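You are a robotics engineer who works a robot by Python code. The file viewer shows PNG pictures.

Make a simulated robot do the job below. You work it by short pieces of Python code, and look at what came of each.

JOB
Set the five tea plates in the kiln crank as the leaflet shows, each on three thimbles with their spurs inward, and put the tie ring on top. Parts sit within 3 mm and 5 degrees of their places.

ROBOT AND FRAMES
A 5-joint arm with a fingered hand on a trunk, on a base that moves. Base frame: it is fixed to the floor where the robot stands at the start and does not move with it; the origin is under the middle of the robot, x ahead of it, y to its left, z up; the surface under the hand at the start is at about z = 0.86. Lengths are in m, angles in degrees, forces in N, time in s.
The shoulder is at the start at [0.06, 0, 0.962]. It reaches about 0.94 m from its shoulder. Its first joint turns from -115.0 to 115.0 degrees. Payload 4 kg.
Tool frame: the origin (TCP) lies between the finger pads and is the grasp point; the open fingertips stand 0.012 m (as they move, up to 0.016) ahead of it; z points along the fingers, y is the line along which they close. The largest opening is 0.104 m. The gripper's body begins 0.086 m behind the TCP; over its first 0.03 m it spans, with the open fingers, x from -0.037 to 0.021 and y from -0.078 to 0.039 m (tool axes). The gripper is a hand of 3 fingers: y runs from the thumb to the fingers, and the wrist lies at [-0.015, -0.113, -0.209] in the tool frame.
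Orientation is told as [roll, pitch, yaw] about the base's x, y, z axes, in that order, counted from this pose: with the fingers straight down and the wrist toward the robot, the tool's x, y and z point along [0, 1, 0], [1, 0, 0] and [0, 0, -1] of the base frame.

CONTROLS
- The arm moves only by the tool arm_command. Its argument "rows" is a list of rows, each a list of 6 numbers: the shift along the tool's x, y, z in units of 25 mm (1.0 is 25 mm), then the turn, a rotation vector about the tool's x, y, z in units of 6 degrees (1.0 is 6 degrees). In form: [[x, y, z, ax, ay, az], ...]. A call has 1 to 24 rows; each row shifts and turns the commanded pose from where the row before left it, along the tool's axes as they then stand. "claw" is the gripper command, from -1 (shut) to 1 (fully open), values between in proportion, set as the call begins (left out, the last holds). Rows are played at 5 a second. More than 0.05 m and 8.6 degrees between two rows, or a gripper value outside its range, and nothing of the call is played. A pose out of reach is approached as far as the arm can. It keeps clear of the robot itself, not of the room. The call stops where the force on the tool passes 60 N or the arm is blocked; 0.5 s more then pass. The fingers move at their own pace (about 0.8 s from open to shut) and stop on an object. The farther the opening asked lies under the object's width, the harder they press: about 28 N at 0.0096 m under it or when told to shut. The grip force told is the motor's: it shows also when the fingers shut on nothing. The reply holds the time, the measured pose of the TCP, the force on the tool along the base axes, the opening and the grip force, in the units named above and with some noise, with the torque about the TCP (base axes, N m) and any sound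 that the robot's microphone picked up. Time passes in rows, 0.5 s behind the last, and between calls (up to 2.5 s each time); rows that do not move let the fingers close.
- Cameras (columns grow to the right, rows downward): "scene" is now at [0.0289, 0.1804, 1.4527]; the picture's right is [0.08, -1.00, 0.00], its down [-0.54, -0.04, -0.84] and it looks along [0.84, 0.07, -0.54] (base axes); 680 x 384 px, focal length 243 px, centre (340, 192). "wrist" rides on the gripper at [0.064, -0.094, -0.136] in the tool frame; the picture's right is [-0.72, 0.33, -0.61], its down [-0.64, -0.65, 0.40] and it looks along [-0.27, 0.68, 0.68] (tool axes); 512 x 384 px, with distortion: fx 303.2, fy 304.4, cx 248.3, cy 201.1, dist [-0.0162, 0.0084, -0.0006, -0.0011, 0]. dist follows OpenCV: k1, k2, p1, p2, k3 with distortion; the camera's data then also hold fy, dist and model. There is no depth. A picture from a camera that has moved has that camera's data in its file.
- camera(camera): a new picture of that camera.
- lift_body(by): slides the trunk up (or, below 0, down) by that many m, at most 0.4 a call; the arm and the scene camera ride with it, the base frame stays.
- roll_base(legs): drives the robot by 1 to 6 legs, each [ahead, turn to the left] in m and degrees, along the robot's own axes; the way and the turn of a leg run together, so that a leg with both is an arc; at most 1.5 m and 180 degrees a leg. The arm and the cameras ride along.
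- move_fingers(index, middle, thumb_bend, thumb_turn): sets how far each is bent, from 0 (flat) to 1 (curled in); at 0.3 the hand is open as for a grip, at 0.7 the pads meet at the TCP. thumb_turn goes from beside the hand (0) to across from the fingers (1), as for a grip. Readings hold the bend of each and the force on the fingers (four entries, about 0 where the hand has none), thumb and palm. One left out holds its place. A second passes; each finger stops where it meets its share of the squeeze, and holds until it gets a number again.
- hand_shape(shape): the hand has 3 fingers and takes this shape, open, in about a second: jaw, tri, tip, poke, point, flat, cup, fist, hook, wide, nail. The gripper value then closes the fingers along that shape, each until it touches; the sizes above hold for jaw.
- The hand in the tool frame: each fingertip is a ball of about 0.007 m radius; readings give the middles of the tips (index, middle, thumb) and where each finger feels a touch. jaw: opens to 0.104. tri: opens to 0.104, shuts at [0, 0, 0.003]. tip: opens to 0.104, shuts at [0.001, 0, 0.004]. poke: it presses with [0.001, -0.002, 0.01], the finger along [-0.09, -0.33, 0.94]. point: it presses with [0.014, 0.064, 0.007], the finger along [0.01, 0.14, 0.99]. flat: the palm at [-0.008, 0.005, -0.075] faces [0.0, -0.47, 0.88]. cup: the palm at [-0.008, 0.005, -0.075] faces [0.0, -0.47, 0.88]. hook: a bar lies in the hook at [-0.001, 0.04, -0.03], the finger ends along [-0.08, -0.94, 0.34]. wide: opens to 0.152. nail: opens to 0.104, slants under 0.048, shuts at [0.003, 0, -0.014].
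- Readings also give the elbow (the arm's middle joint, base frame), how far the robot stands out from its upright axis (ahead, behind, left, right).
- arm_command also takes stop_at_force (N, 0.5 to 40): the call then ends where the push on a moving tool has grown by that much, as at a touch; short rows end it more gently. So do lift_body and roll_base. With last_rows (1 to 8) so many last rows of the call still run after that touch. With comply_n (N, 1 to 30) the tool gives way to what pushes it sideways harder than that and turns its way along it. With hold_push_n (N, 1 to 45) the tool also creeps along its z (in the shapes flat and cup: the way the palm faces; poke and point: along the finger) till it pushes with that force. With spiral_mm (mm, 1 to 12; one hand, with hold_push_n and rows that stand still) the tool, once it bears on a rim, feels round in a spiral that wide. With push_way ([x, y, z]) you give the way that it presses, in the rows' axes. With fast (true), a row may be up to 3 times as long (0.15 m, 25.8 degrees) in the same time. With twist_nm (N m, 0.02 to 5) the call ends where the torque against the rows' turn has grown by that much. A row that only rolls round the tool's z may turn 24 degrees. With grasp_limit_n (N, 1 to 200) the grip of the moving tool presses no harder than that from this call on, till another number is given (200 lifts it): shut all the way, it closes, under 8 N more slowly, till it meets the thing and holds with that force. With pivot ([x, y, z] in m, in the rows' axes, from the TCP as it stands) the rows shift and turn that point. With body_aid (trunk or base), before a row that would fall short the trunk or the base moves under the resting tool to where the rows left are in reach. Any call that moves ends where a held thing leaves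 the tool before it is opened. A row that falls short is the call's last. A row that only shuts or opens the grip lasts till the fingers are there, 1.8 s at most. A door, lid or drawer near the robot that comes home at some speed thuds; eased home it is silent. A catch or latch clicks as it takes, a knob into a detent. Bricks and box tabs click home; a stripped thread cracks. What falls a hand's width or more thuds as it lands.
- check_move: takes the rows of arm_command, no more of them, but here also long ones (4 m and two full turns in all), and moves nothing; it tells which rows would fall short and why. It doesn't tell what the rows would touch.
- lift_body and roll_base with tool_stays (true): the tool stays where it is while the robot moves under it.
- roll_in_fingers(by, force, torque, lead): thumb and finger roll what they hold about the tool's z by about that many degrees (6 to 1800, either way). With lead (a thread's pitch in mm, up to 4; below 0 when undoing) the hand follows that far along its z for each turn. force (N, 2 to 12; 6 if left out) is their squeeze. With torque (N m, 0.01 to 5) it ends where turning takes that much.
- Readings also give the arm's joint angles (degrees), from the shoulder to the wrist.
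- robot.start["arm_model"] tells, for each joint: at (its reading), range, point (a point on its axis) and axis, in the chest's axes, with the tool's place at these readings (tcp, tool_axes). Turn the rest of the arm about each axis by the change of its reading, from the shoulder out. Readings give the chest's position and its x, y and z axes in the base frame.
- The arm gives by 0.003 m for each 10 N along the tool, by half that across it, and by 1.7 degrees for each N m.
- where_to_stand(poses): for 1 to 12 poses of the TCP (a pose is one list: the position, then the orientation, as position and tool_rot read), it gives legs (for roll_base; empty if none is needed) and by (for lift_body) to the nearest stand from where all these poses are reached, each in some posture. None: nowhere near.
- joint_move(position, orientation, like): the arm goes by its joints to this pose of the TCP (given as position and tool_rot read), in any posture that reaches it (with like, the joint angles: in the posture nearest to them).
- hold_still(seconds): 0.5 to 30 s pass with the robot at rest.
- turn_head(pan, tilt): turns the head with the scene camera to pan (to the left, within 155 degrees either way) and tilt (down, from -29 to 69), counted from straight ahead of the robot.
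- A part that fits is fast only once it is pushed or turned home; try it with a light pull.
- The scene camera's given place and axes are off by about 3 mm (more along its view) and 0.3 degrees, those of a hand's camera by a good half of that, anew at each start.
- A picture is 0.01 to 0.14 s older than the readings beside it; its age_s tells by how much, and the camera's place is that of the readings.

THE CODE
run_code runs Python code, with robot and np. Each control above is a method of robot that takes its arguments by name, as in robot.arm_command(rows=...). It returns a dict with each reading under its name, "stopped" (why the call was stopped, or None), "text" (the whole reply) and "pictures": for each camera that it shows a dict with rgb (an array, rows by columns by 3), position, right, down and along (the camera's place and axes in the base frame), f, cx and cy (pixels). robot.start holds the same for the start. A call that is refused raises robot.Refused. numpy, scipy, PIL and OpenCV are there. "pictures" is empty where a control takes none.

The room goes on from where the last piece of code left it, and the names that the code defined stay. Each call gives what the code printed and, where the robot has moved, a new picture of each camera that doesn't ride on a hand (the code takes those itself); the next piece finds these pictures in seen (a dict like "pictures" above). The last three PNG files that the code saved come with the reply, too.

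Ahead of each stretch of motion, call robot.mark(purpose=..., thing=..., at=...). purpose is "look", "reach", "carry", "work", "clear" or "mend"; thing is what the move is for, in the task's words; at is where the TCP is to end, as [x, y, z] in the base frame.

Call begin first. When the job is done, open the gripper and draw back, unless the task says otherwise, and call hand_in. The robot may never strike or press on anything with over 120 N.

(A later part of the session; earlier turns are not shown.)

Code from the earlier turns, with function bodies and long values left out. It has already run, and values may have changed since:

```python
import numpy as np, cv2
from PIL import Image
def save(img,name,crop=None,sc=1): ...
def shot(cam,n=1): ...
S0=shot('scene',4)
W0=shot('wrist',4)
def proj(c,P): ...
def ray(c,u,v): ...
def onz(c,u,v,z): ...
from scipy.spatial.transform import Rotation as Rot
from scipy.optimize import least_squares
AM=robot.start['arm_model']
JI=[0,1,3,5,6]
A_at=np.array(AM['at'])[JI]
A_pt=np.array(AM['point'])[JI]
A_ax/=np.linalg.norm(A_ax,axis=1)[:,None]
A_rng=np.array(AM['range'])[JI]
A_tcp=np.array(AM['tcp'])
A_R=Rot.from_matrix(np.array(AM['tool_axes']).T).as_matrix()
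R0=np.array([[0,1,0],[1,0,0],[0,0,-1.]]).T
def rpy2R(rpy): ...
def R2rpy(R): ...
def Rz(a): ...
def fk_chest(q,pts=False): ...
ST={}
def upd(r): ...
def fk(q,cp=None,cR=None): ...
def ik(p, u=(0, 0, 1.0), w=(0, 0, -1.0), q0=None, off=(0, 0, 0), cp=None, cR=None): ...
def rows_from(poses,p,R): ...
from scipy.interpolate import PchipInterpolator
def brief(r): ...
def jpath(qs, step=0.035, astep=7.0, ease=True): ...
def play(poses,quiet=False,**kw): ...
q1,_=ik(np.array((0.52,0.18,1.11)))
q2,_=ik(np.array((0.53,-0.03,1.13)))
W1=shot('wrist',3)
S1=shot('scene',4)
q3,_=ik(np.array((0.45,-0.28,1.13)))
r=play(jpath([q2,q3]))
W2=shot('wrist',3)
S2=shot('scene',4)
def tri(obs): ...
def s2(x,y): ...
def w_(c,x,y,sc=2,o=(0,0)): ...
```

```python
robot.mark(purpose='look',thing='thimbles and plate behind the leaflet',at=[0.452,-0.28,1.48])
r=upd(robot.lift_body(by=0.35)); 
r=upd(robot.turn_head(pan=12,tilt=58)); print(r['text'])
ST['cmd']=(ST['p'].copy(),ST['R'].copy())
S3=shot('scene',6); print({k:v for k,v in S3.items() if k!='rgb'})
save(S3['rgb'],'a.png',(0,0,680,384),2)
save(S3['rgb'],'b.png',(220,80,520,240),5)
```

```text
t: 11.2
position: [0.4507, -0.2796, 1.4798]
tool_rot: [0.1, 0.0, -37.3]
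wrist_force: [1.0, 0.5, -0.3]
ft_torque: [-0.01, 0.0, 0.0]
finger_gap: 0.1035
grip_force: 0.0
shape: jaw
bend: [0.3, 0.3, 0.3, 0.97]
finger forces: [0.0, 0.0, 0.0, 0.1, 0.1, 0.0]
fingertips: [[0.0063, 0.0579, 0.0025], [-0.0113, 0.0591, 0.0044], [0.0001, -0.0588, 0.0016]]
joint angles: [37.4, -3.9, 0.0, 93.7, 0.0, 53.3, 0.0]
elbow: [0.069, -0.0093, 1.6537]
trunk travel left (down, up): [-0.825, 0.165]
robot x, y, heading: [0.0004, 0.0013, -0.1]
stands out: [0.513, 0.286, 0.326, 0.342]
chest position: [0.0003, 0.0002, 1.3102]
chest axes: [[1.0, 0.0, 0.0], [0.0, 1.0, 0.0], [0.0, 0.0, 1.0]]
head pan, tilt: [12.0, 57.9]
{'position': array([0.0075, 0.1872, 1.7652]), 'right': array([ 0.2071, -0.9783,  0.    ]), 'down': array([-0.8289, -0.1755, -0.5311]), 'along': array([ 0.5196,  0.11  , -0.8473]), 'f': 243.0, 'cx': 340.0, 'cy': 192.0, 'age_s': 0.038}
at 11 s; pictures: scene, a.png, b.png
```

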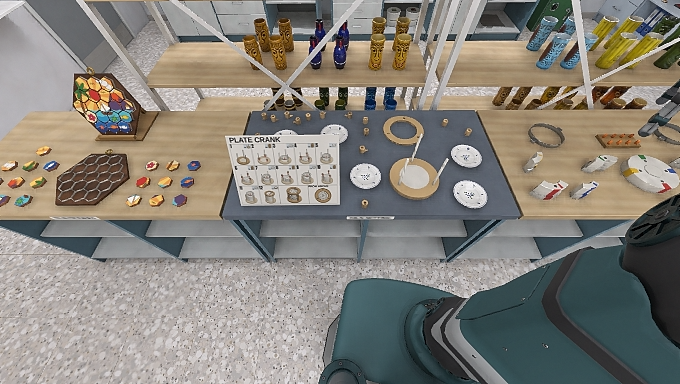

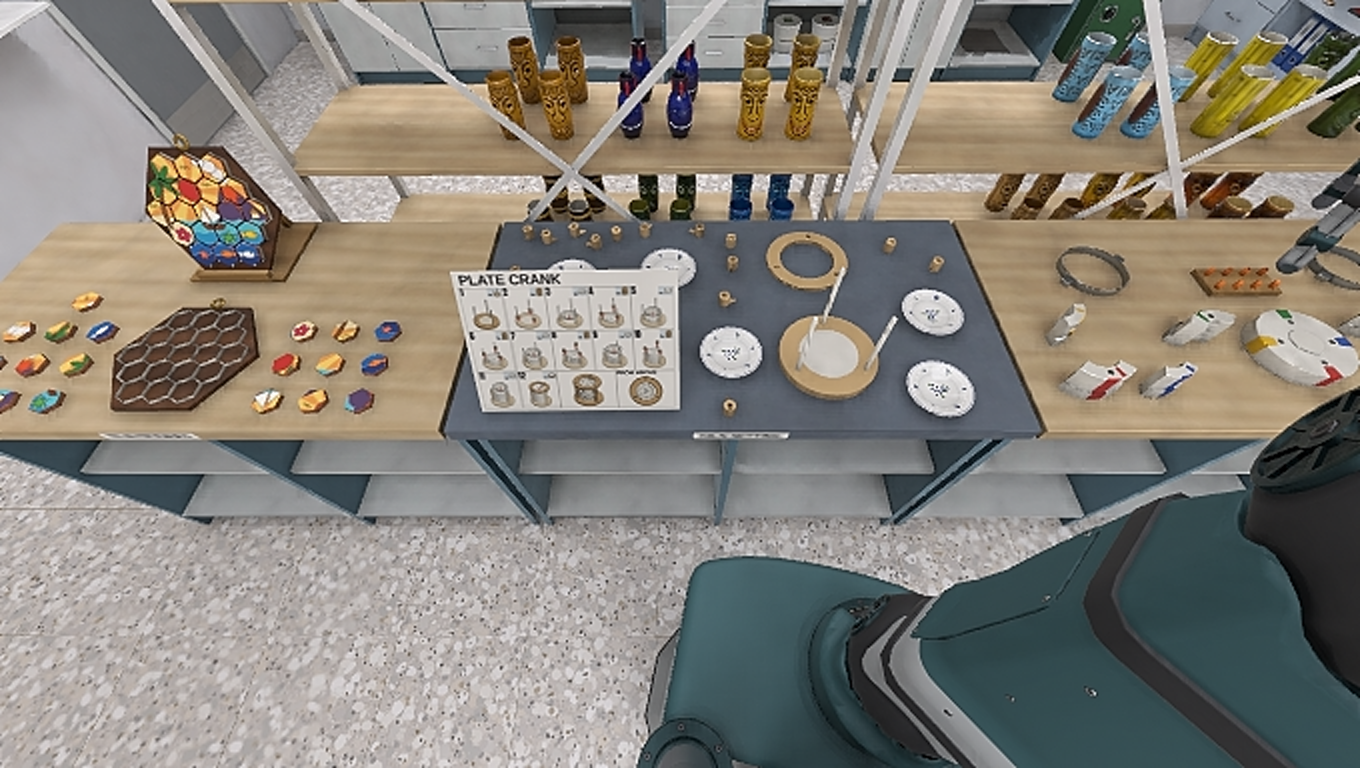

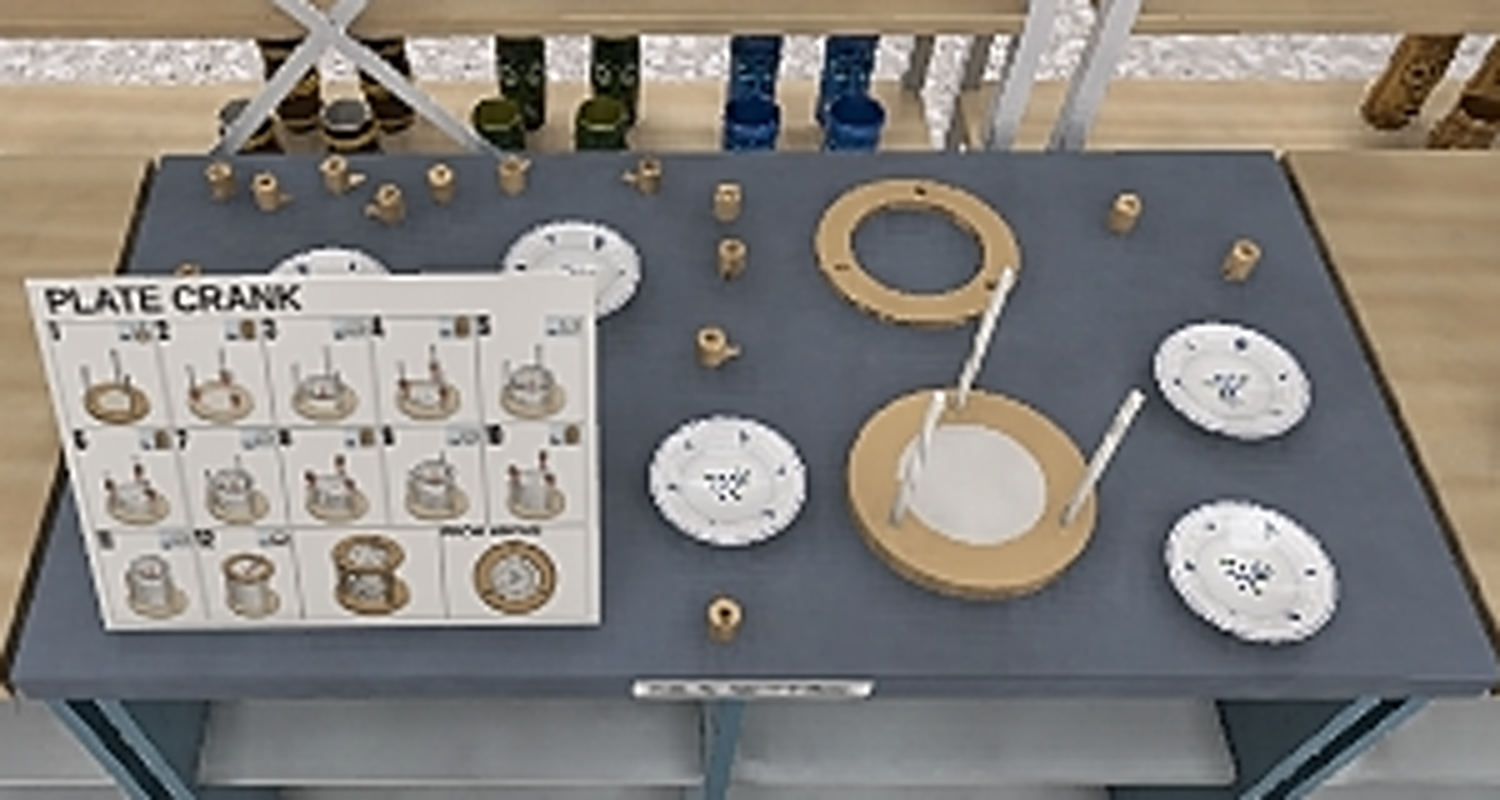

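```python
TH=np.radians(11.8); e1=np.array([np.cos(TH),np.sin(TH),0]); e2=np.array([-np.sin(TH),np.cos(TH),0])
def dl(P): return np.round([P@e1,P@e2,P[2]],3)
def s3(x,y): return (S3,220+(x+.5)/5-.5,80+(y+.5)/5-.5)
def s3b(x,y): return (S3,(x+.5)/2-.5,(y+.5)/2-.5)
for n,uv in [('t0',(724,611)),('t1',(711,340)),('t2',(732,249)),('t3',(727,192)),('t4',(649,168)),('t5',(1128,204)),('t6',(1245,251)),('t7',(512,166)),('t8',(440,174)),('t9',(388,193)),('t10',(333,166)),('t11',(263,182)),('t12',(217,171)),('t13',(186,273))]:
    P=onz(*s3(*uv),0.89); print(n,P.round(3),dl(P))
for n,uv in [('p0',(727,480)),('p1',(1232,380)),('p2',(1250,571)),('p3',(571,271)),('p4',(325,300)),('ring',(917,248)),('crank',(972,484))]:
    P=onz(*s3(*uv),0.875); print(n,P.round(3),dl(P))
for n,uv in [('FL',(15,678)),('FR',(1495,678)),('BL',(162,156)),('BR',(1275,155)),('leafBL',(106,628)),('leafBR',(601,623))]:
    P=onz(*s3(*uv),0.86); print(n,P.round(3),dl(P))
for n,a,b in [('leafTL',s3(25,279),(S2,152.7,181)),('leafTR',s3(595,277),s2(88,112)),('rodA',s3(939,394),s2(536,227)),('rodB',s3(1009,270),s2(583,117)),('rodC',s3(1141,393),s2(775,207)),('t0',s3(724,611),s2(302,568)),('p0',s3(727,483),s2(283,424)),('shelf',s3b(850,170),(S2,397,143))]:
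    P,e=tri([a,b]); print(n,P.round(4),dl(P),e)
for n,uv in [('foot',(546,526)),('foot2',(719,526)),('foot3',(890,525))]:
    print(n,dl(onz(*s3b(*uv),0)))
for z in (0.2,0.3,0.4):
    print([onz(*s3b(*uv),z).round(3) for uv in [(700,563),(750,557),(830,570),(900,590),(680,640),(650,690)]])
def fit_circle(c,pts,z):
    P=np.array([onz(c,u,v,z)[:2] for u,v in pts]); A=np.c_[2*P,np.ones(len(P))]; s=np.linalg.lstsq(A,(P**2).sum(1),rcond=None)[0]
    r=np.sqrt(s[2]+s[0]**2+s[1]**2); return s[:2],r,np.std(np.linalg.norm(P-s[:2],axis=1))
g=W2['rgb'].astype(int).sum(2)>420
n,lab=cv2.connectedComponents(g.astype(np.uint8))
from scipy.ndimage import binary_fill_holes
g2=cv2.morphologyEx(g.astype(np.uint8),cv2.MORPH_CLOSE,np.ones((5,5),np.uint8)); n,lab=cv2.connectedComponents(binary_fill_holes(g2).astype(np.uint8))
for seed in [(160,70),(40,75)]:
    m=(lab==lab[seed]).astype(np.uint8); cs=cv2.findContours(m,cv2.RETR_EXTERNAL,cv2.CHAIN_APPROX_NONE)[0][0][:,0]
    for z in (0.87,0.875,0.88): print(z,fit_circle(W2,cs,z))
save(W1['rgb'],'a.png',(10,0,130,70),10)
save(W2['rgb'],'b.png',(0,100,150,220),8)
save(W0['rgb'],'c.png',(190,0,440,150),6)
```

```text
t0 [0.518 0.192 0.89 ] [0.547 0.082 0.89 ]
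t1 [0.812 0.251 0.89 ] [0.846 0.079 0.89 ]
t2 [0.938 0.249 0.89 ] [0.969 0.052 0.89 ]
t3 [1.02  0.267 0.89 ] [1.053 0.053 0.89 ]
t4 [1.04  0.355 0.89 ] [1.091 0.134 0.89 ]
t5 [ 1.089 -0.144  0.89 ] [ 1.036 -0.364  0.89 ]
t6 [ 1.043 -0.259  0.89 ] [ 0.968 -0.467  0.89 ]
t7 [1.013 0.498 0.89 ] [1.093 0.281 0.89 ]
t8 [0.985 0.57  0.89 ] [1.08  0.357 0.89 ]
t9 [0.945 0.615 0.89 ] [1.051 0.409 0.89 ]
t10 [0.973 0.685 0.89 ] [1.093 0.472 0.89 ]
t11 [0.934 0.75  0.89 ] [1.068 0.543 0.89 ]
t12 [0.94  0.804 0.89 ] [1.085 0.595 0.89 ]
t13 [0.792 0.778 0.89 ] [0.934 0.6   0.89 ]
p0 [0.662 0.21  0.875] [0.691 0.071 0.875]
p1 [ 0.878 -0.243  0.875] [ 0.81  -0.417  0.875]
p2 [ 0.66  -0.245  0.875] [ 0.596 -0.375  0.875]
p3 [0.889 0.406 0.875] [0.953 0.216 0.875]
p4 [0.799 0.638 0.875] [0.912 0.461 0.875]
ring [0.995 0.064 0.875] [ 0.987 -0.141  0.875]
crank [ 0.704 -0.006  0.875] [ 0.687 -0.15   0.875]
FL [0.351 0.758 0.86 ] [0.498 0.67  0.86 ]
FR [ 0.605 -0.444  0.86 ] [ 0.501 -0.558  0.86 ]
BL [0.983 0.894 0.86 ] [1.145 0.674 0.86 ]
BR [ 1.241 -0.317  0.86 ] [ 1.15  -0.564  0.86 ]
leafBL [0.41  0.704 0.86 ] [0.546 0.605 0.86 ]
leafBR [0.502 0.293 0.86 ] [0.552 0.184 0.86 ]
leafTL [0.5545 0.7339 1.1218] [0.693 0.605 1.122] [[0.2, -0.1], [-0.4, 0.1]]
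leafTR [0.6435 0.3269 1.1204] [0.697 0.188 1.12 ] [[0.0, 0.0], [-0.1, -0.0]]
rodA [0.6409 0.062  1.0566] [ 0.64  -0.07   1.057] [[-0.1, -0.0], [0.1, 0.0]]
rodB [0.785  0.014  1.0553] [ 0.771 -0.147  1.055] [[-0.0, 0.0], [0.0, -0.0]]
rodC [ 0.6728 -0.0855  1.0577] [ 0.641 -0.221  1.058] [[-0.4, -0.2], [0.5, 0.1]]
t0 [0.5189 0.1916 0.8888] [0.547 0.081 0.889] [[0.1, 0.0], [-0.1, 0.0]]
p0 [0.6639 0.2106 0.8682] [0.693 0.07  0.868] [[-0.1, -0.0], [0.2, -0.0]]
shelf [ 1.1932 -0.005   1.0062] [ 1.167 -0.249  1.006] [[0.4, 0.1], [-0.4, -0.0]]
foot [0.545 0.671 0.   ]
foot2 [0.547 0.043 0.   ]
foot3 [ 0.552 -0.577  0.   ]
[array([0.343, 0.197, 0.2  ]), array([0.393, 0.048, 0.2  ]), array([ 0.405, -0.197,  0.2  ]), array([ 0.391, -0.406,  0.2  ]), array([0.124, 0.213, 0.2  ]), array([-0.012,  0.268,  0.2  ])]
[array([0.322, 0.196, 0.3  ]), array([0.368, 0.057, 0.3  ]), array([ 0.38 , -0.173,  0.3  ]), array([ 0.367, -0.368,  0.3  ]), array([0.116, 0.212, 0.3  ]), array([-0.01 ,  0.263,  0.3  ])]
[array([0.3  , 0.195, 0.4  ]), array([0.344, 0.066, 0.4  ]), array([ 0.355, -0.148,  0.4  ]), array([ 0.342, -0.33 ,  0.4  ]), array([0.109, 0.21 , 0.4  ]), array([-0.009,  0.258,  0.4  ])]
0.87 (array([ 0.66775653, -0.2417696 ]), np.float64(0.07114825262517525), np.float64(0.00040496380508863724))
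0.875 (array([ 0.66459454, -0.24088407]), np.float64(0.07025036957841374), np.float64(0.00039985320684168065))
0.88 (array([ 0.66143254, -0.23999853]), np.float64(0.06935248653165364), np.float64(0.0003947426085947266))
0.87 (array([ 0.89216216, -0.23694878]), np.float64(0.07132832656876832), np.float64(0.0010705484207285546))
0.875 (array([ 0.88616819, -0.23612409]), np.float64(0.07042817100883524), np.float64(0.0010570382185487298))
0.88 (array([ 0.88017422, -0.23529939]), np.float64(0.06952801544891231), np.float64(0.0010435280163689155))
at 11 s; pictures: a.png, b.png, c.png
```

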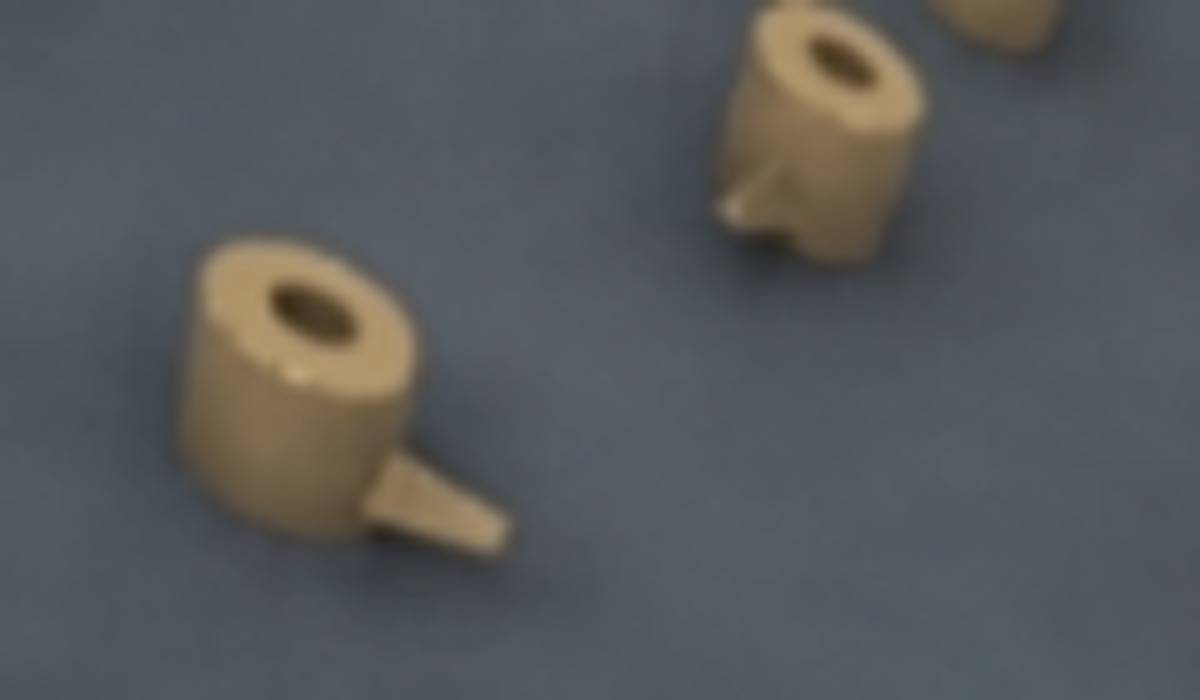

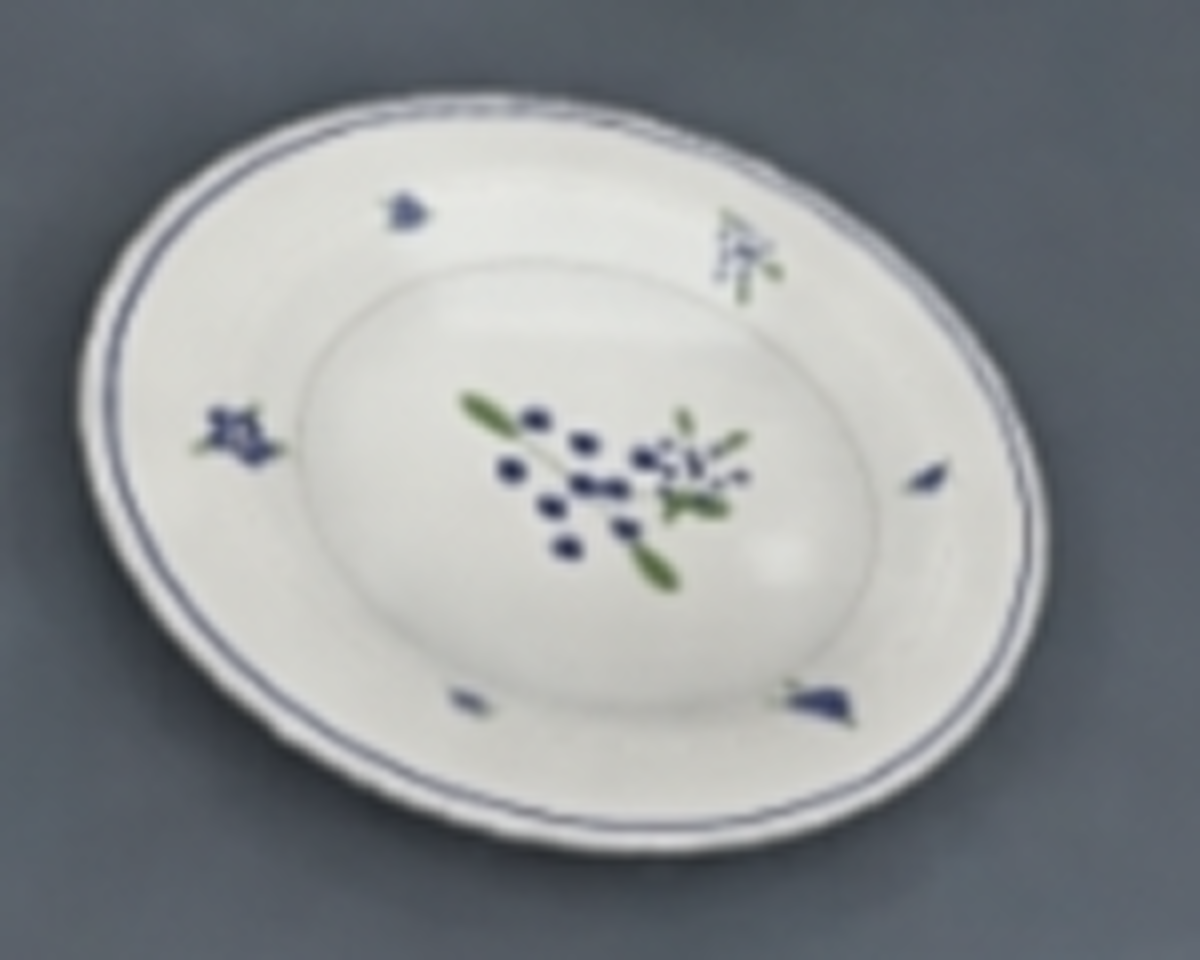

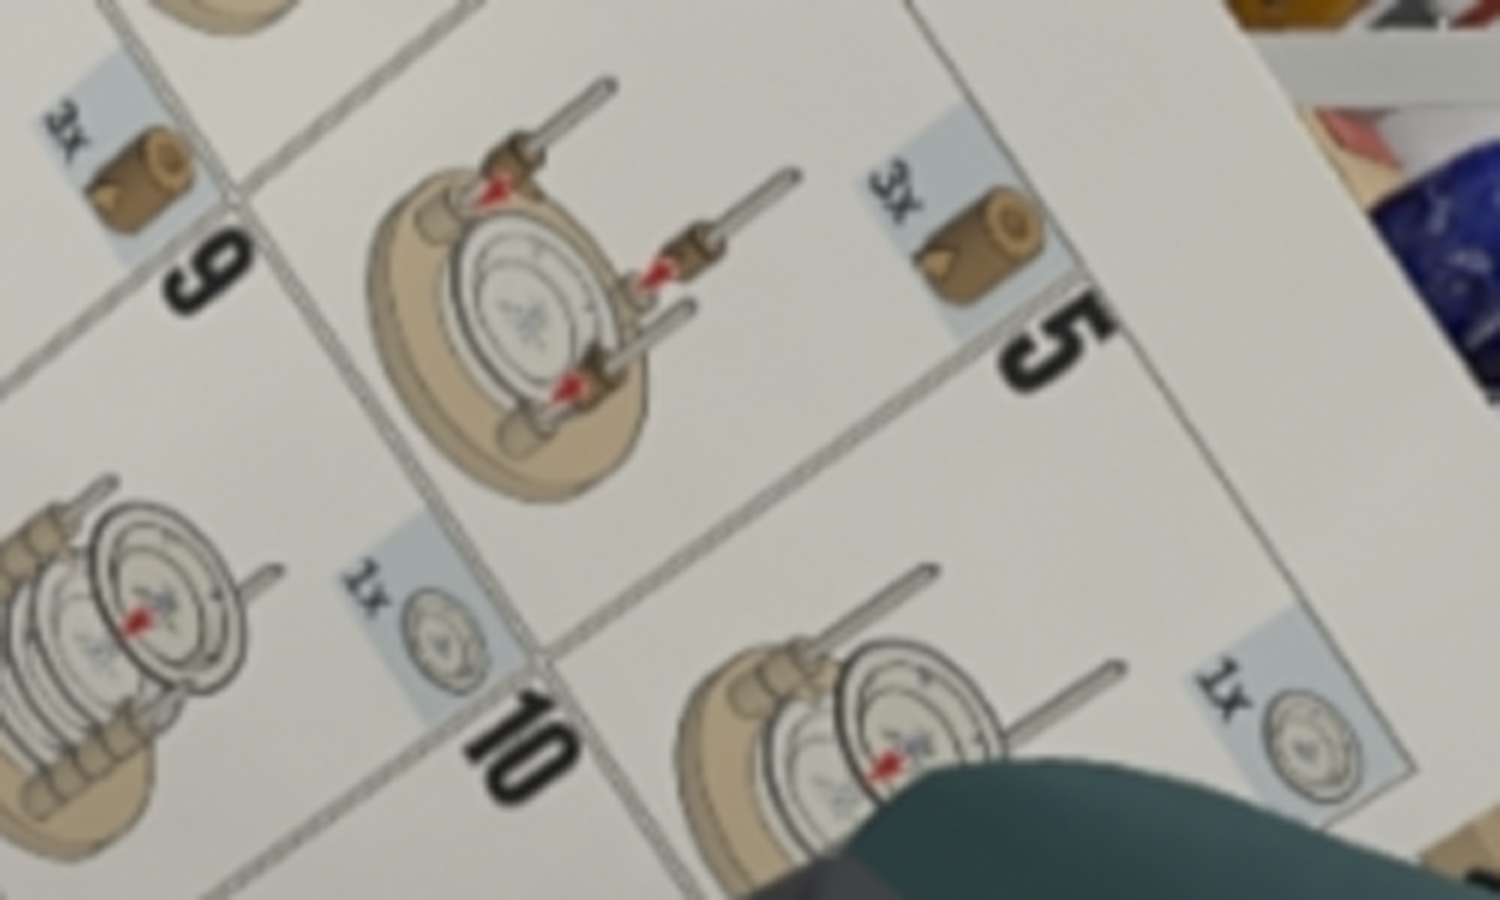

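```python
robot.mark(purpose='look',thing='free floor and the base outline before driving to the table',at=[0.452,-0.28,1.48])
r=upd(robot.turn_head(pan=85,tilt=68))
S4=shot('scene',4); print({k:v for k,v in S4.items() if k!='rgb'})
save(S4['rgb'],'a.png',(0,0,680,384),2)
```

```text
{'position': array([-0.055 ,  0.2294,  1.754 ]), 'right': array([ 0.9961, -0.0884,  0.    ]), 'down': array([-0.082 , -0.9241, -0.3733]), 'along': array([ 0.033 ,  0.3718, -0.9277]), 'f': 243.0, 'cx': 340.0, 'cy': 192.0, 'age_s': 0.03}
at 13 s; pictures: scene, a.png
```

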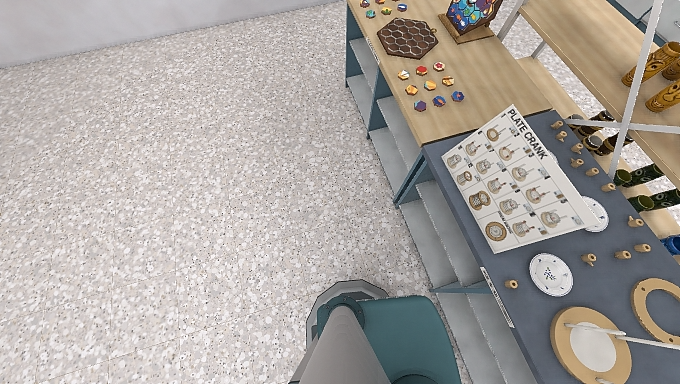

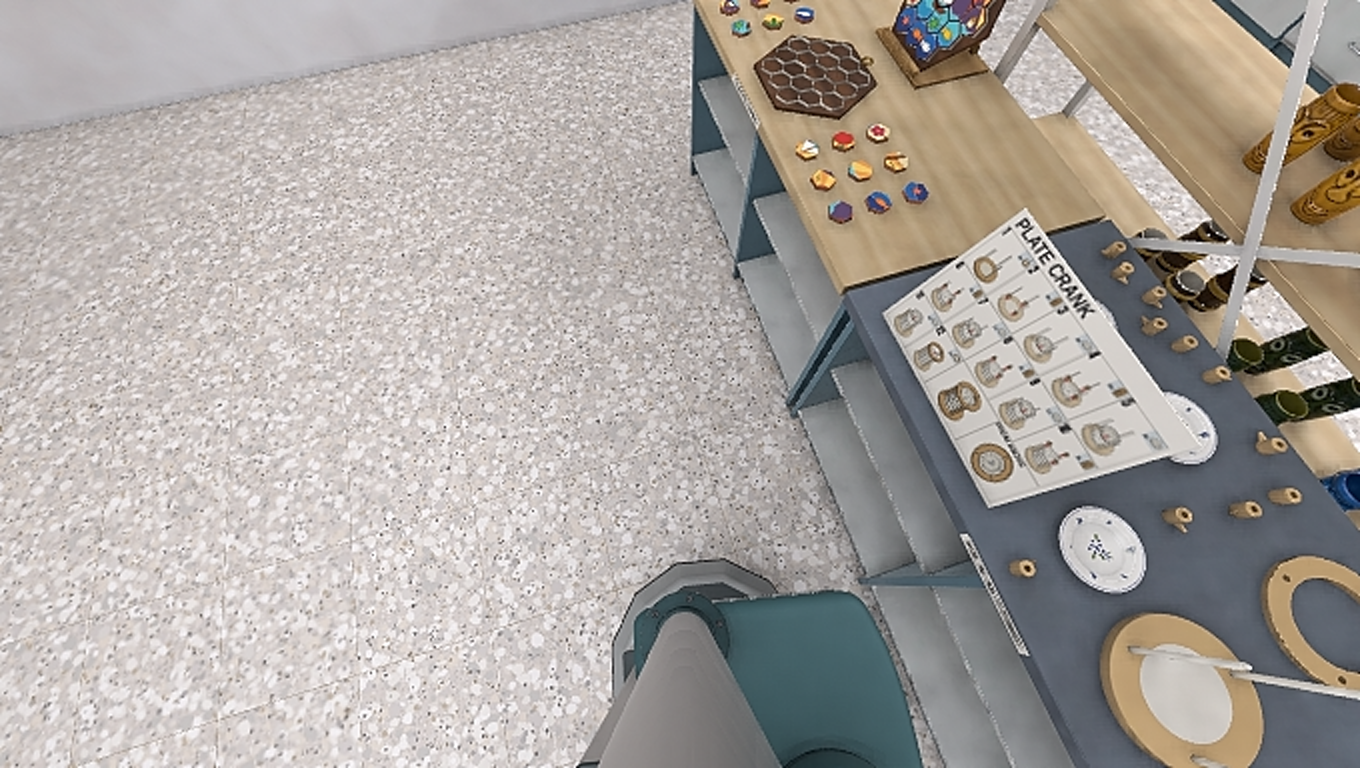

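```python
def s4(x,y): return (S4,(x+.5)/2-.5,(y+.5)/2-.5)
print(tri([s3b(703,562),s4(852,593)]))
for z in (1.1,1.15,1.2): print(z,[onz(*s4(*uv),z).round(3).tolist() for uv in [(852,593),(885,640),(915,730),(750,600),(635,620),(690,595)]],[onz(*s3b(*uv),z).round(3).tolist() for uv in [(703,562),(750,557),(830,570),(900,590)]])
for z in (0.1,0.2,0.3): print(z,[onz(*s4(*uv),z).round(3).tolist() for uv in [(775,590),(765,574),(722,559),(675,562),(635,592),(613,645),(613,700)]])
save(S4['rgb'],'a.png',(280,260,480,384),6)
print(robot.where_to_stand(poses=[[0.94,0.804,0.885,0,-25,12]]))
print(robot.where_to_stand(poses=[[0.94,0.804,0.885,0,0,12]]))
```

```text
(array([0.15671948, 0.19142231, 1.08828843]), [[-1.3, -1.1], [-0.5, 1.7]])
1.1 [[0.155, 0.196, 1.1], [0.183, 0.141, 1.1], [0.195, 0.05, 1.1], [0.028, 0.199, 1.1], [-0.114, 0.189, 1.1], [-0.045, 0.211, 1.1]] [[0.152, 0.188, 1.1], [0.171, 0.128, 1.1], [0.177, 0.024, 1.1], [0.17, -0.065, 1.1]]
1.15 [[0.139, 0.198, 1.15], [0.165, 0.148, 1.15], [0.176, 0.063, 1.15], [0.022, 0.201, 1.15], [-0.109, 0.193, 1.15], [-0.046, 0.213, 1.15]] [[0.141, 0.188, 1.15], [0.159, 0.132, 1.15], [0.164, 0.036, 1.15], [0.158, -0.046, 1.15]]
1.2 [[0.123, 0.201, 1.2], [0.147, 0.155, 1.2], [0.156, 0.077, 1.2], [0.015, 0.204, 1.2], [-0.105, 0.196, 1.2], [-0.046, 0.214, 1.2]] [[0.13, 0.188, 1.2], [0.147, 0.137, 1.2], [0.151, 0.048, 1.2], [0.146, -0.027, 1.2]]
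0.1 [[0.238, 0.174, 0.1], [0.213, 0.223, 0.1], [0.083, 0.28, 0.1], [-0.068, 0.284, 0.1], [-0.2, 0.207, 0.1], [-0.274, 0.066, 0.1], [-0.279, -0.076, 0.1]]
0.2 [[0.22, 0.178, 0.2], [0.197, 0.224, 0.2], [0.075, 0.277, 0.2], [-0.067, 0.281, 0.2], [-0.191, 0.209, 0.2], [-0.261, 0.076, 0.2], [-0.266, -0.057, 0.2]]
0.3 [[0.202, 0.181, 0.3], [0.181, 0.224, 0.3], [0.066, 0.274, 0.3], [-0.066, 0.278, 0.3], [-0.182, 0.21, 0.3], [-0.247, 0.086, 0.3], [-0.252, -0.039, 0.3]]
{'stopped': None, 'text': 'legs: None\nby: None', 'legs': None, 'by': None, 'pictures': {}}
{'stopped': None, 'text': 'legs: None\nby: None', 'legs': None, 'by': None, 'pictures': {}}
at 13 s; pictures: scene, a.png
```

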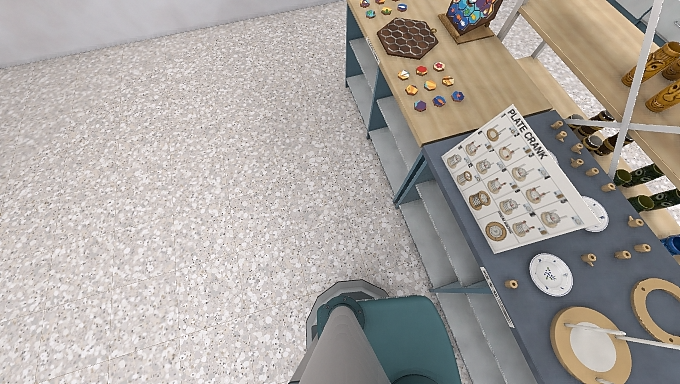

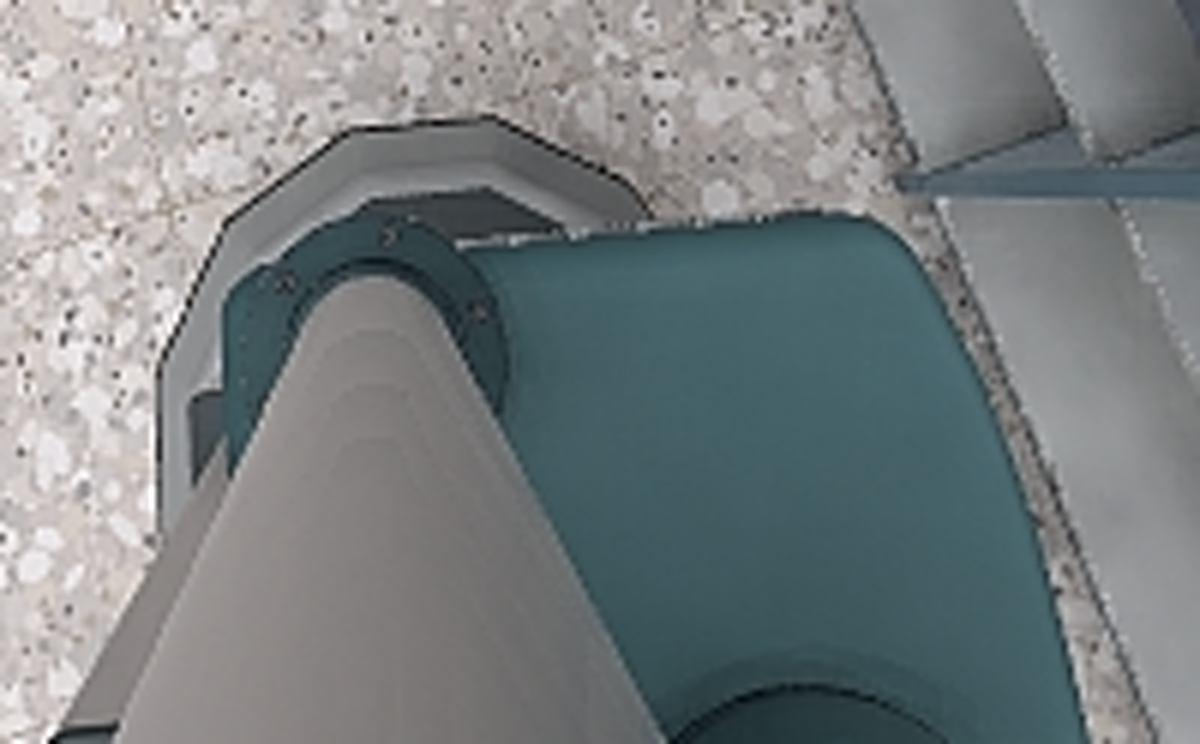

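```python
robot.mark(purpose='look',thing='the hand outline and the table',at=[0.452,-0.28,1.48])
r=upd(robot.turn_head(pan=-22,tilt=42))
S5=shot('scene',8); S5['tool']=(ST['p'].copy(),ST['R'].copy())
S2['tool']=(np.array([0.4518,-0.2806,1.1305]),rpy2R([0.2,0,-37.3])); S1['tool']=(np.array([0.5301,-0.0299,1.1295]),rpy2R([-.1,.1,-5.4])); S0['tool']=(np.array([0.4613,0.3042,1.0194]),rpy2R([0.5,0,34.7]))
KP={'cam':[0.064,-0.094,-0.136],'wr':[-0.015,-0.113,-0.209],'roll':[-0.015,-0.0714,-0.1533],'palm':[-0.008,0.005,-0.075],'i':[0.006,0.059,0.003],'m':[-0.011,0.059,0.004],'t':[0,-0.06,0.002]}
def handview(c,sc=8,marks=True):
    p,R=c['tool']; uv=proj(c,[p+R@np.array(v) for v in KP.values()])
    x0,y0=np.maximum(uv.min(0)-35,0).astype(int); x1,y1=(uv.max(0)+35).astype(int)
    im=cv2.resize(c['rgb'][y0:y1,x0:x1],None,fx=sc,fy=sc,interpolation=cv2.INTER_CUBIC)
    im=(255*(im/255.)**0.7).astype(np.uint8)
    if marks:
      for k,(u,v) in zip(KP,uv):
        q=(int((u-x0+.5)*sc),int((v-y0+.5)*sc)); cv2.circle(im,q,4,(255,0,0),-1); cv2.putText(im,k,q,0,0.6,(255,255,0),1)
    print((x0,y0),'cam in tool',(R.T@(c['position']-p)).round(3))
    return im
Image.fromarray(handview(S5)).save('a.png');Image.fromarray(handview(S2)).save('b.png');Image.fromarray(handview(S1)).save('c.png')
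```

```text
(np.int64(377), np.int64(17)) cam in tool [ 0.073 -0.6   -0.306]
(np.int64(538), np.int64(108)) cam in tool [ 0.112 -0.616 -0.322]
(np.int64(399), np.int64(89)) cam in tool [ 0.161 -0.519 -0.323]
at 15 s; pictures: scene, a.png, b.png, c.png
```

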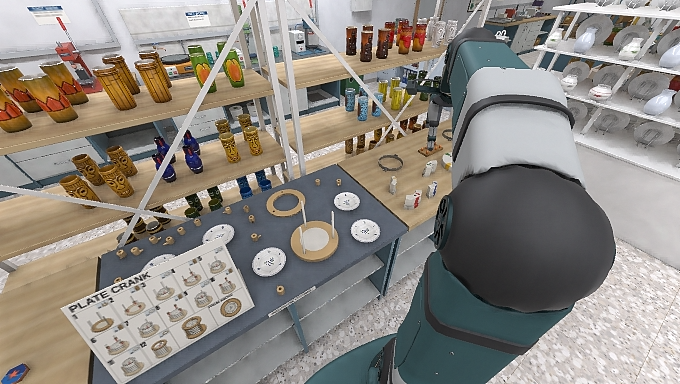

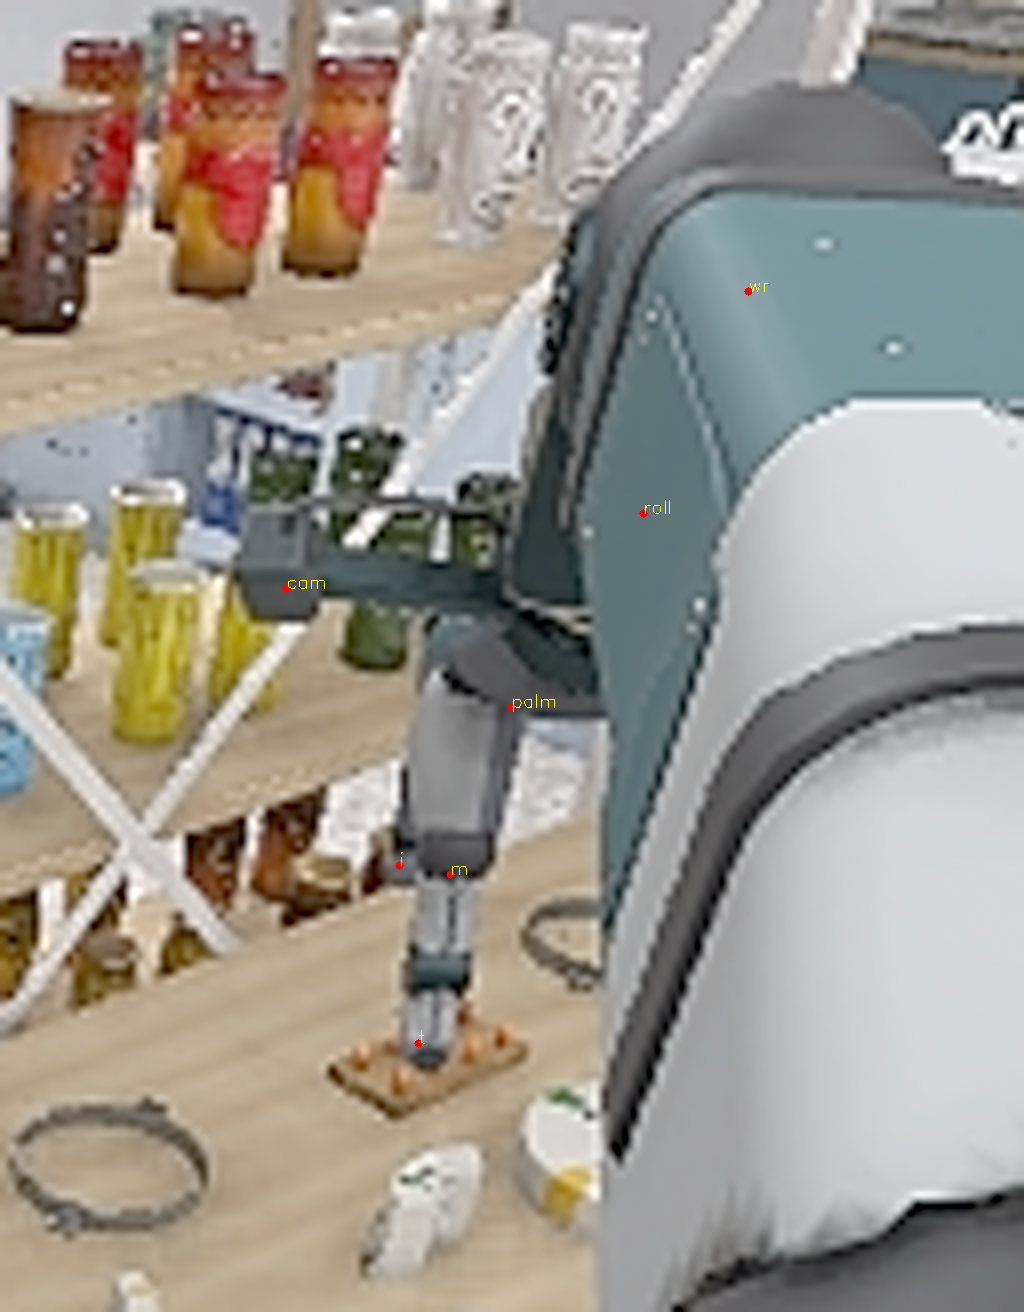

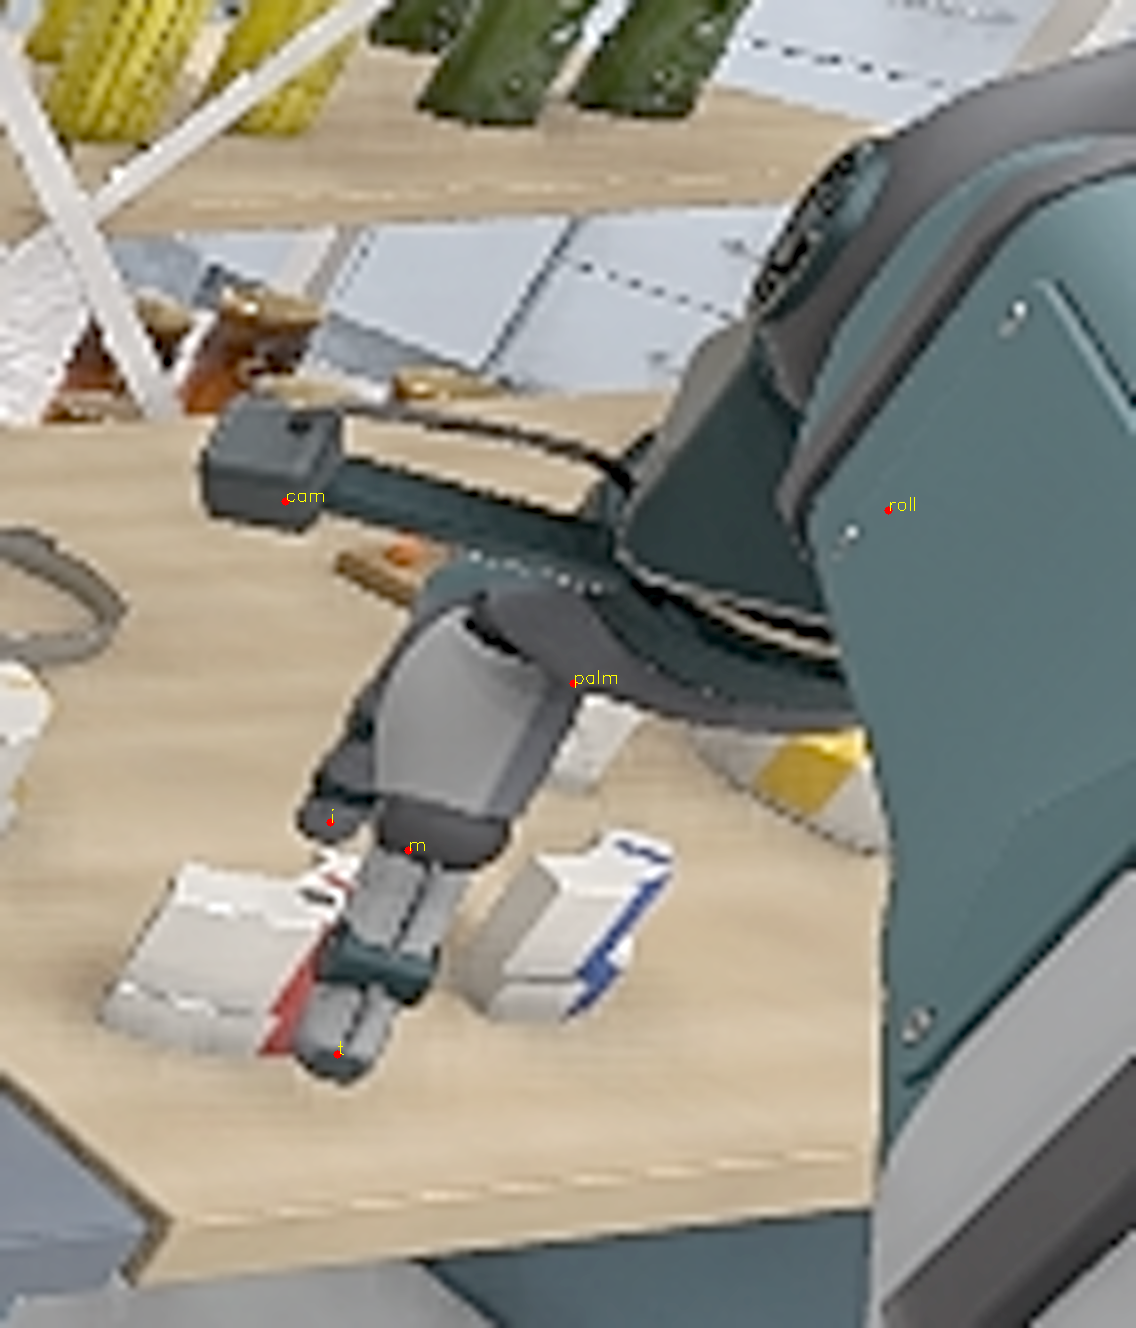

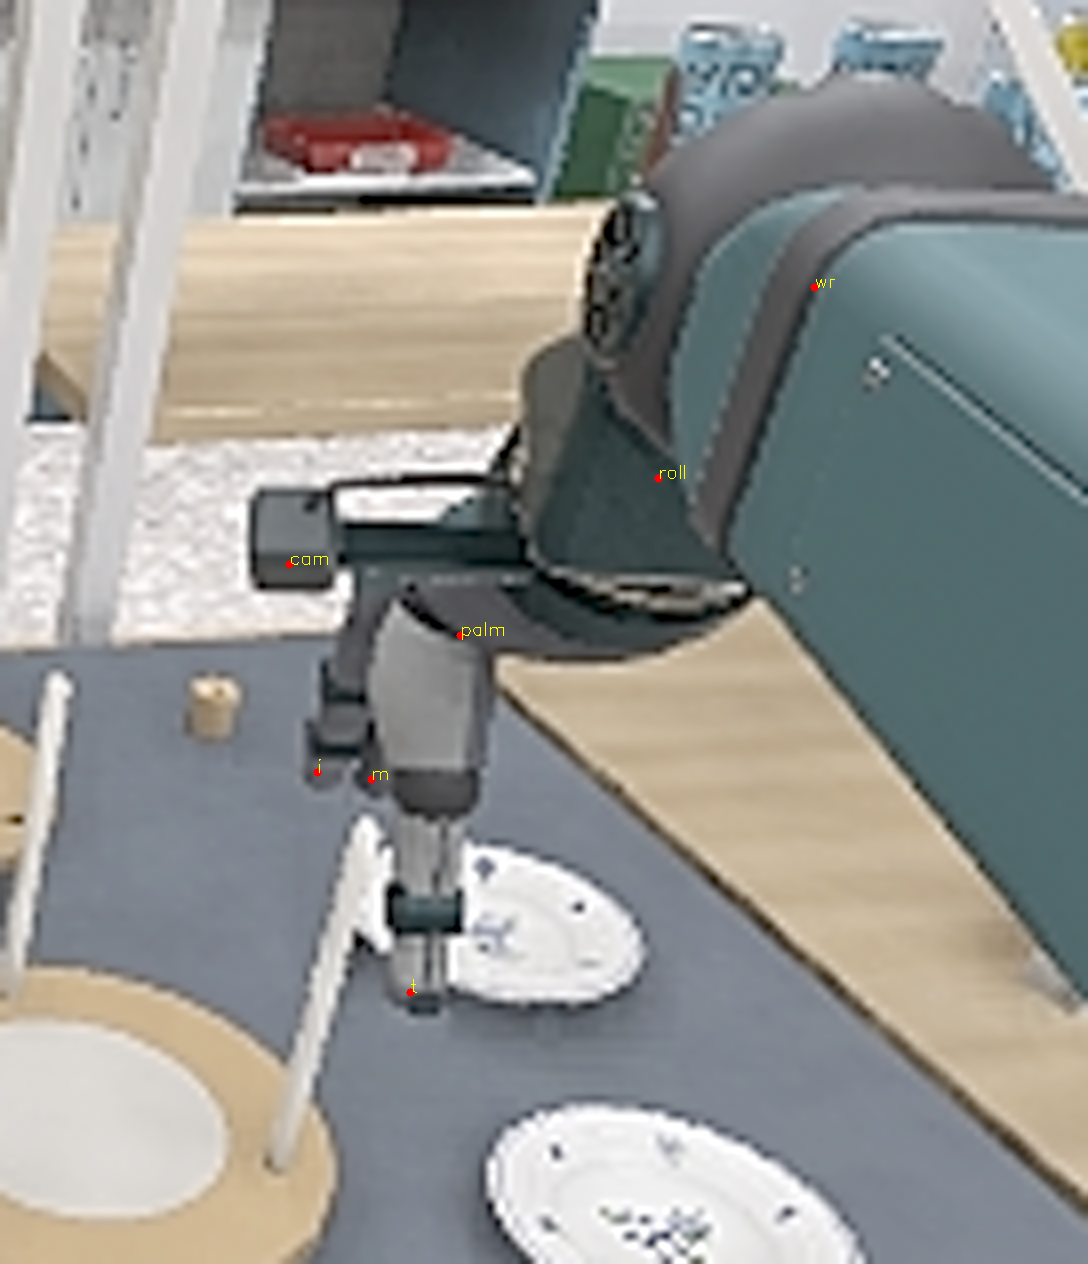

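```python
robot.mark(purpose='reach',thing='thimbles and kiln crank on the table',at=[0.74,-0.155,1.37])
r=upd(robot.roll_base(legs=[[0.236,11.8]],stop_at_force=15)); print(r['text'])
r=upd(robot.lift_body(by=-0.11)); brief(r)
r=upd(robot.turn_head(pan=0,tilt=52)); print(r['text'])
ST['cmd']=(ST['p'].copy(),ST['R'].copy())
S6=shot('scene',8); print({k:v for k,v in S6.items() if k!='rgb'})
save(S6['rgb'],'a.png',(200,90,560,300),4)
W3=shot('wrist',3); save(W3['rgb'],'w.png',None,2)
```

```text
t: 20.4
position: [0.7313, -0.1601, 1.4805]
tool_rot: [0.0, 0.1, -25.7]
wrist_force: [0.4, -0.2, 1.3]
ft_torque: [0.0, 0.01, 0.02]
finger_gap: 0.1035
grip_force: 0.0
shape: jaw
bend: [0.3, 0.3, 0.3, 0.97]
finger forces: [0.0, 0.1, 0.1, 0.0, 0.0, 0.1]
fingertips: [[0.0063, 0.0579, 0.0025], [-0.0113, 0.0591, 0.0044], [0.0001, -0.0588, 0.0016]]
joint angles: [37.4, -3.9, 0.0, 93.7, 0.0, 53.4, 0.0]
elbow: [0.3043, 0.0301, 1.6512]
trunk travel left (down, up): [-0.823, 0.167]
robot x, y, heading: [0.2315, 0.0199, 11.7]
stands out: [0.513, 0.286, 0.326, 0.342]
chest position: [0.2323, 0.0234, 1.3094]
chest axes: [[0.9792, 0.2027, -0.0003], [-0.2027, 0.9792, 0.0], [0.0003, 0.0001, 1.0]]
head pan, tilt: [-22.1, 42.1]
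t 22.3 p [0.7312, -0.159, 1.37] rot [0.0, 0.0, -25.7] F [0.0, 0.2, 0.0] gap 0.1035 grip 0.1 stop None
t: 23.5
position: [0.7313, -0.1589, 1.3696]
tool_rot: [0.0, 0.1, -25.7]
wrist_force: [-0.4, 0.5, 0.1]
ft_torque: [0.0, 0.01, -0.01]
finger_gap: 0.1035
grip_force: 0.0
shape: jaw
bend: [0.3, 0.3, 0.3, 0.97]
finger forces: [0.0, 0.1, 0.0, 0.0, 0.0, 0.0]
fingertips: [[0.0063, 0.0579, 0.0025], [-0.0113, 0.0591, 0.0044], [0.0001, -0.0588, 0.0016]]
joint angles: [37.4, -4.0, 0.0, 93.9, 0.0, 53.2, 0.0]
elbow: [0.3037, 0.0291, 1.5424]
trunk travel left (down, up): [-0.713, 0.277]
robot x, y, heading: [0.2313, 0.0198, 11.6]
stands out: [0.513, 0.286, 0.326, 0.342]
chest position: [0.2329, 0.0233, 1.2022]
chest axes: [[0.9794, 0.2018, 0.0], [-0.2018, 0.9794, 0.0], [0.0, 0.0, 1.0]]
head pan, tilt: [0.0, 52.0]
{'position': array([0.2124, 0.196 , 1.6636]), 'right': array([ 0.2015, -0.9795,  0.    ]), 'down': array([-0.7714, -0.1587, -0.6163]), 'along': array([ 0.6036,  0.1242, -0.7875]), 'f': 243.0, 'cx': 340.0, 'cy': 192.0, 'age_s': 0.042}
at 24 s; pictures: scene, a.png, w.png
```

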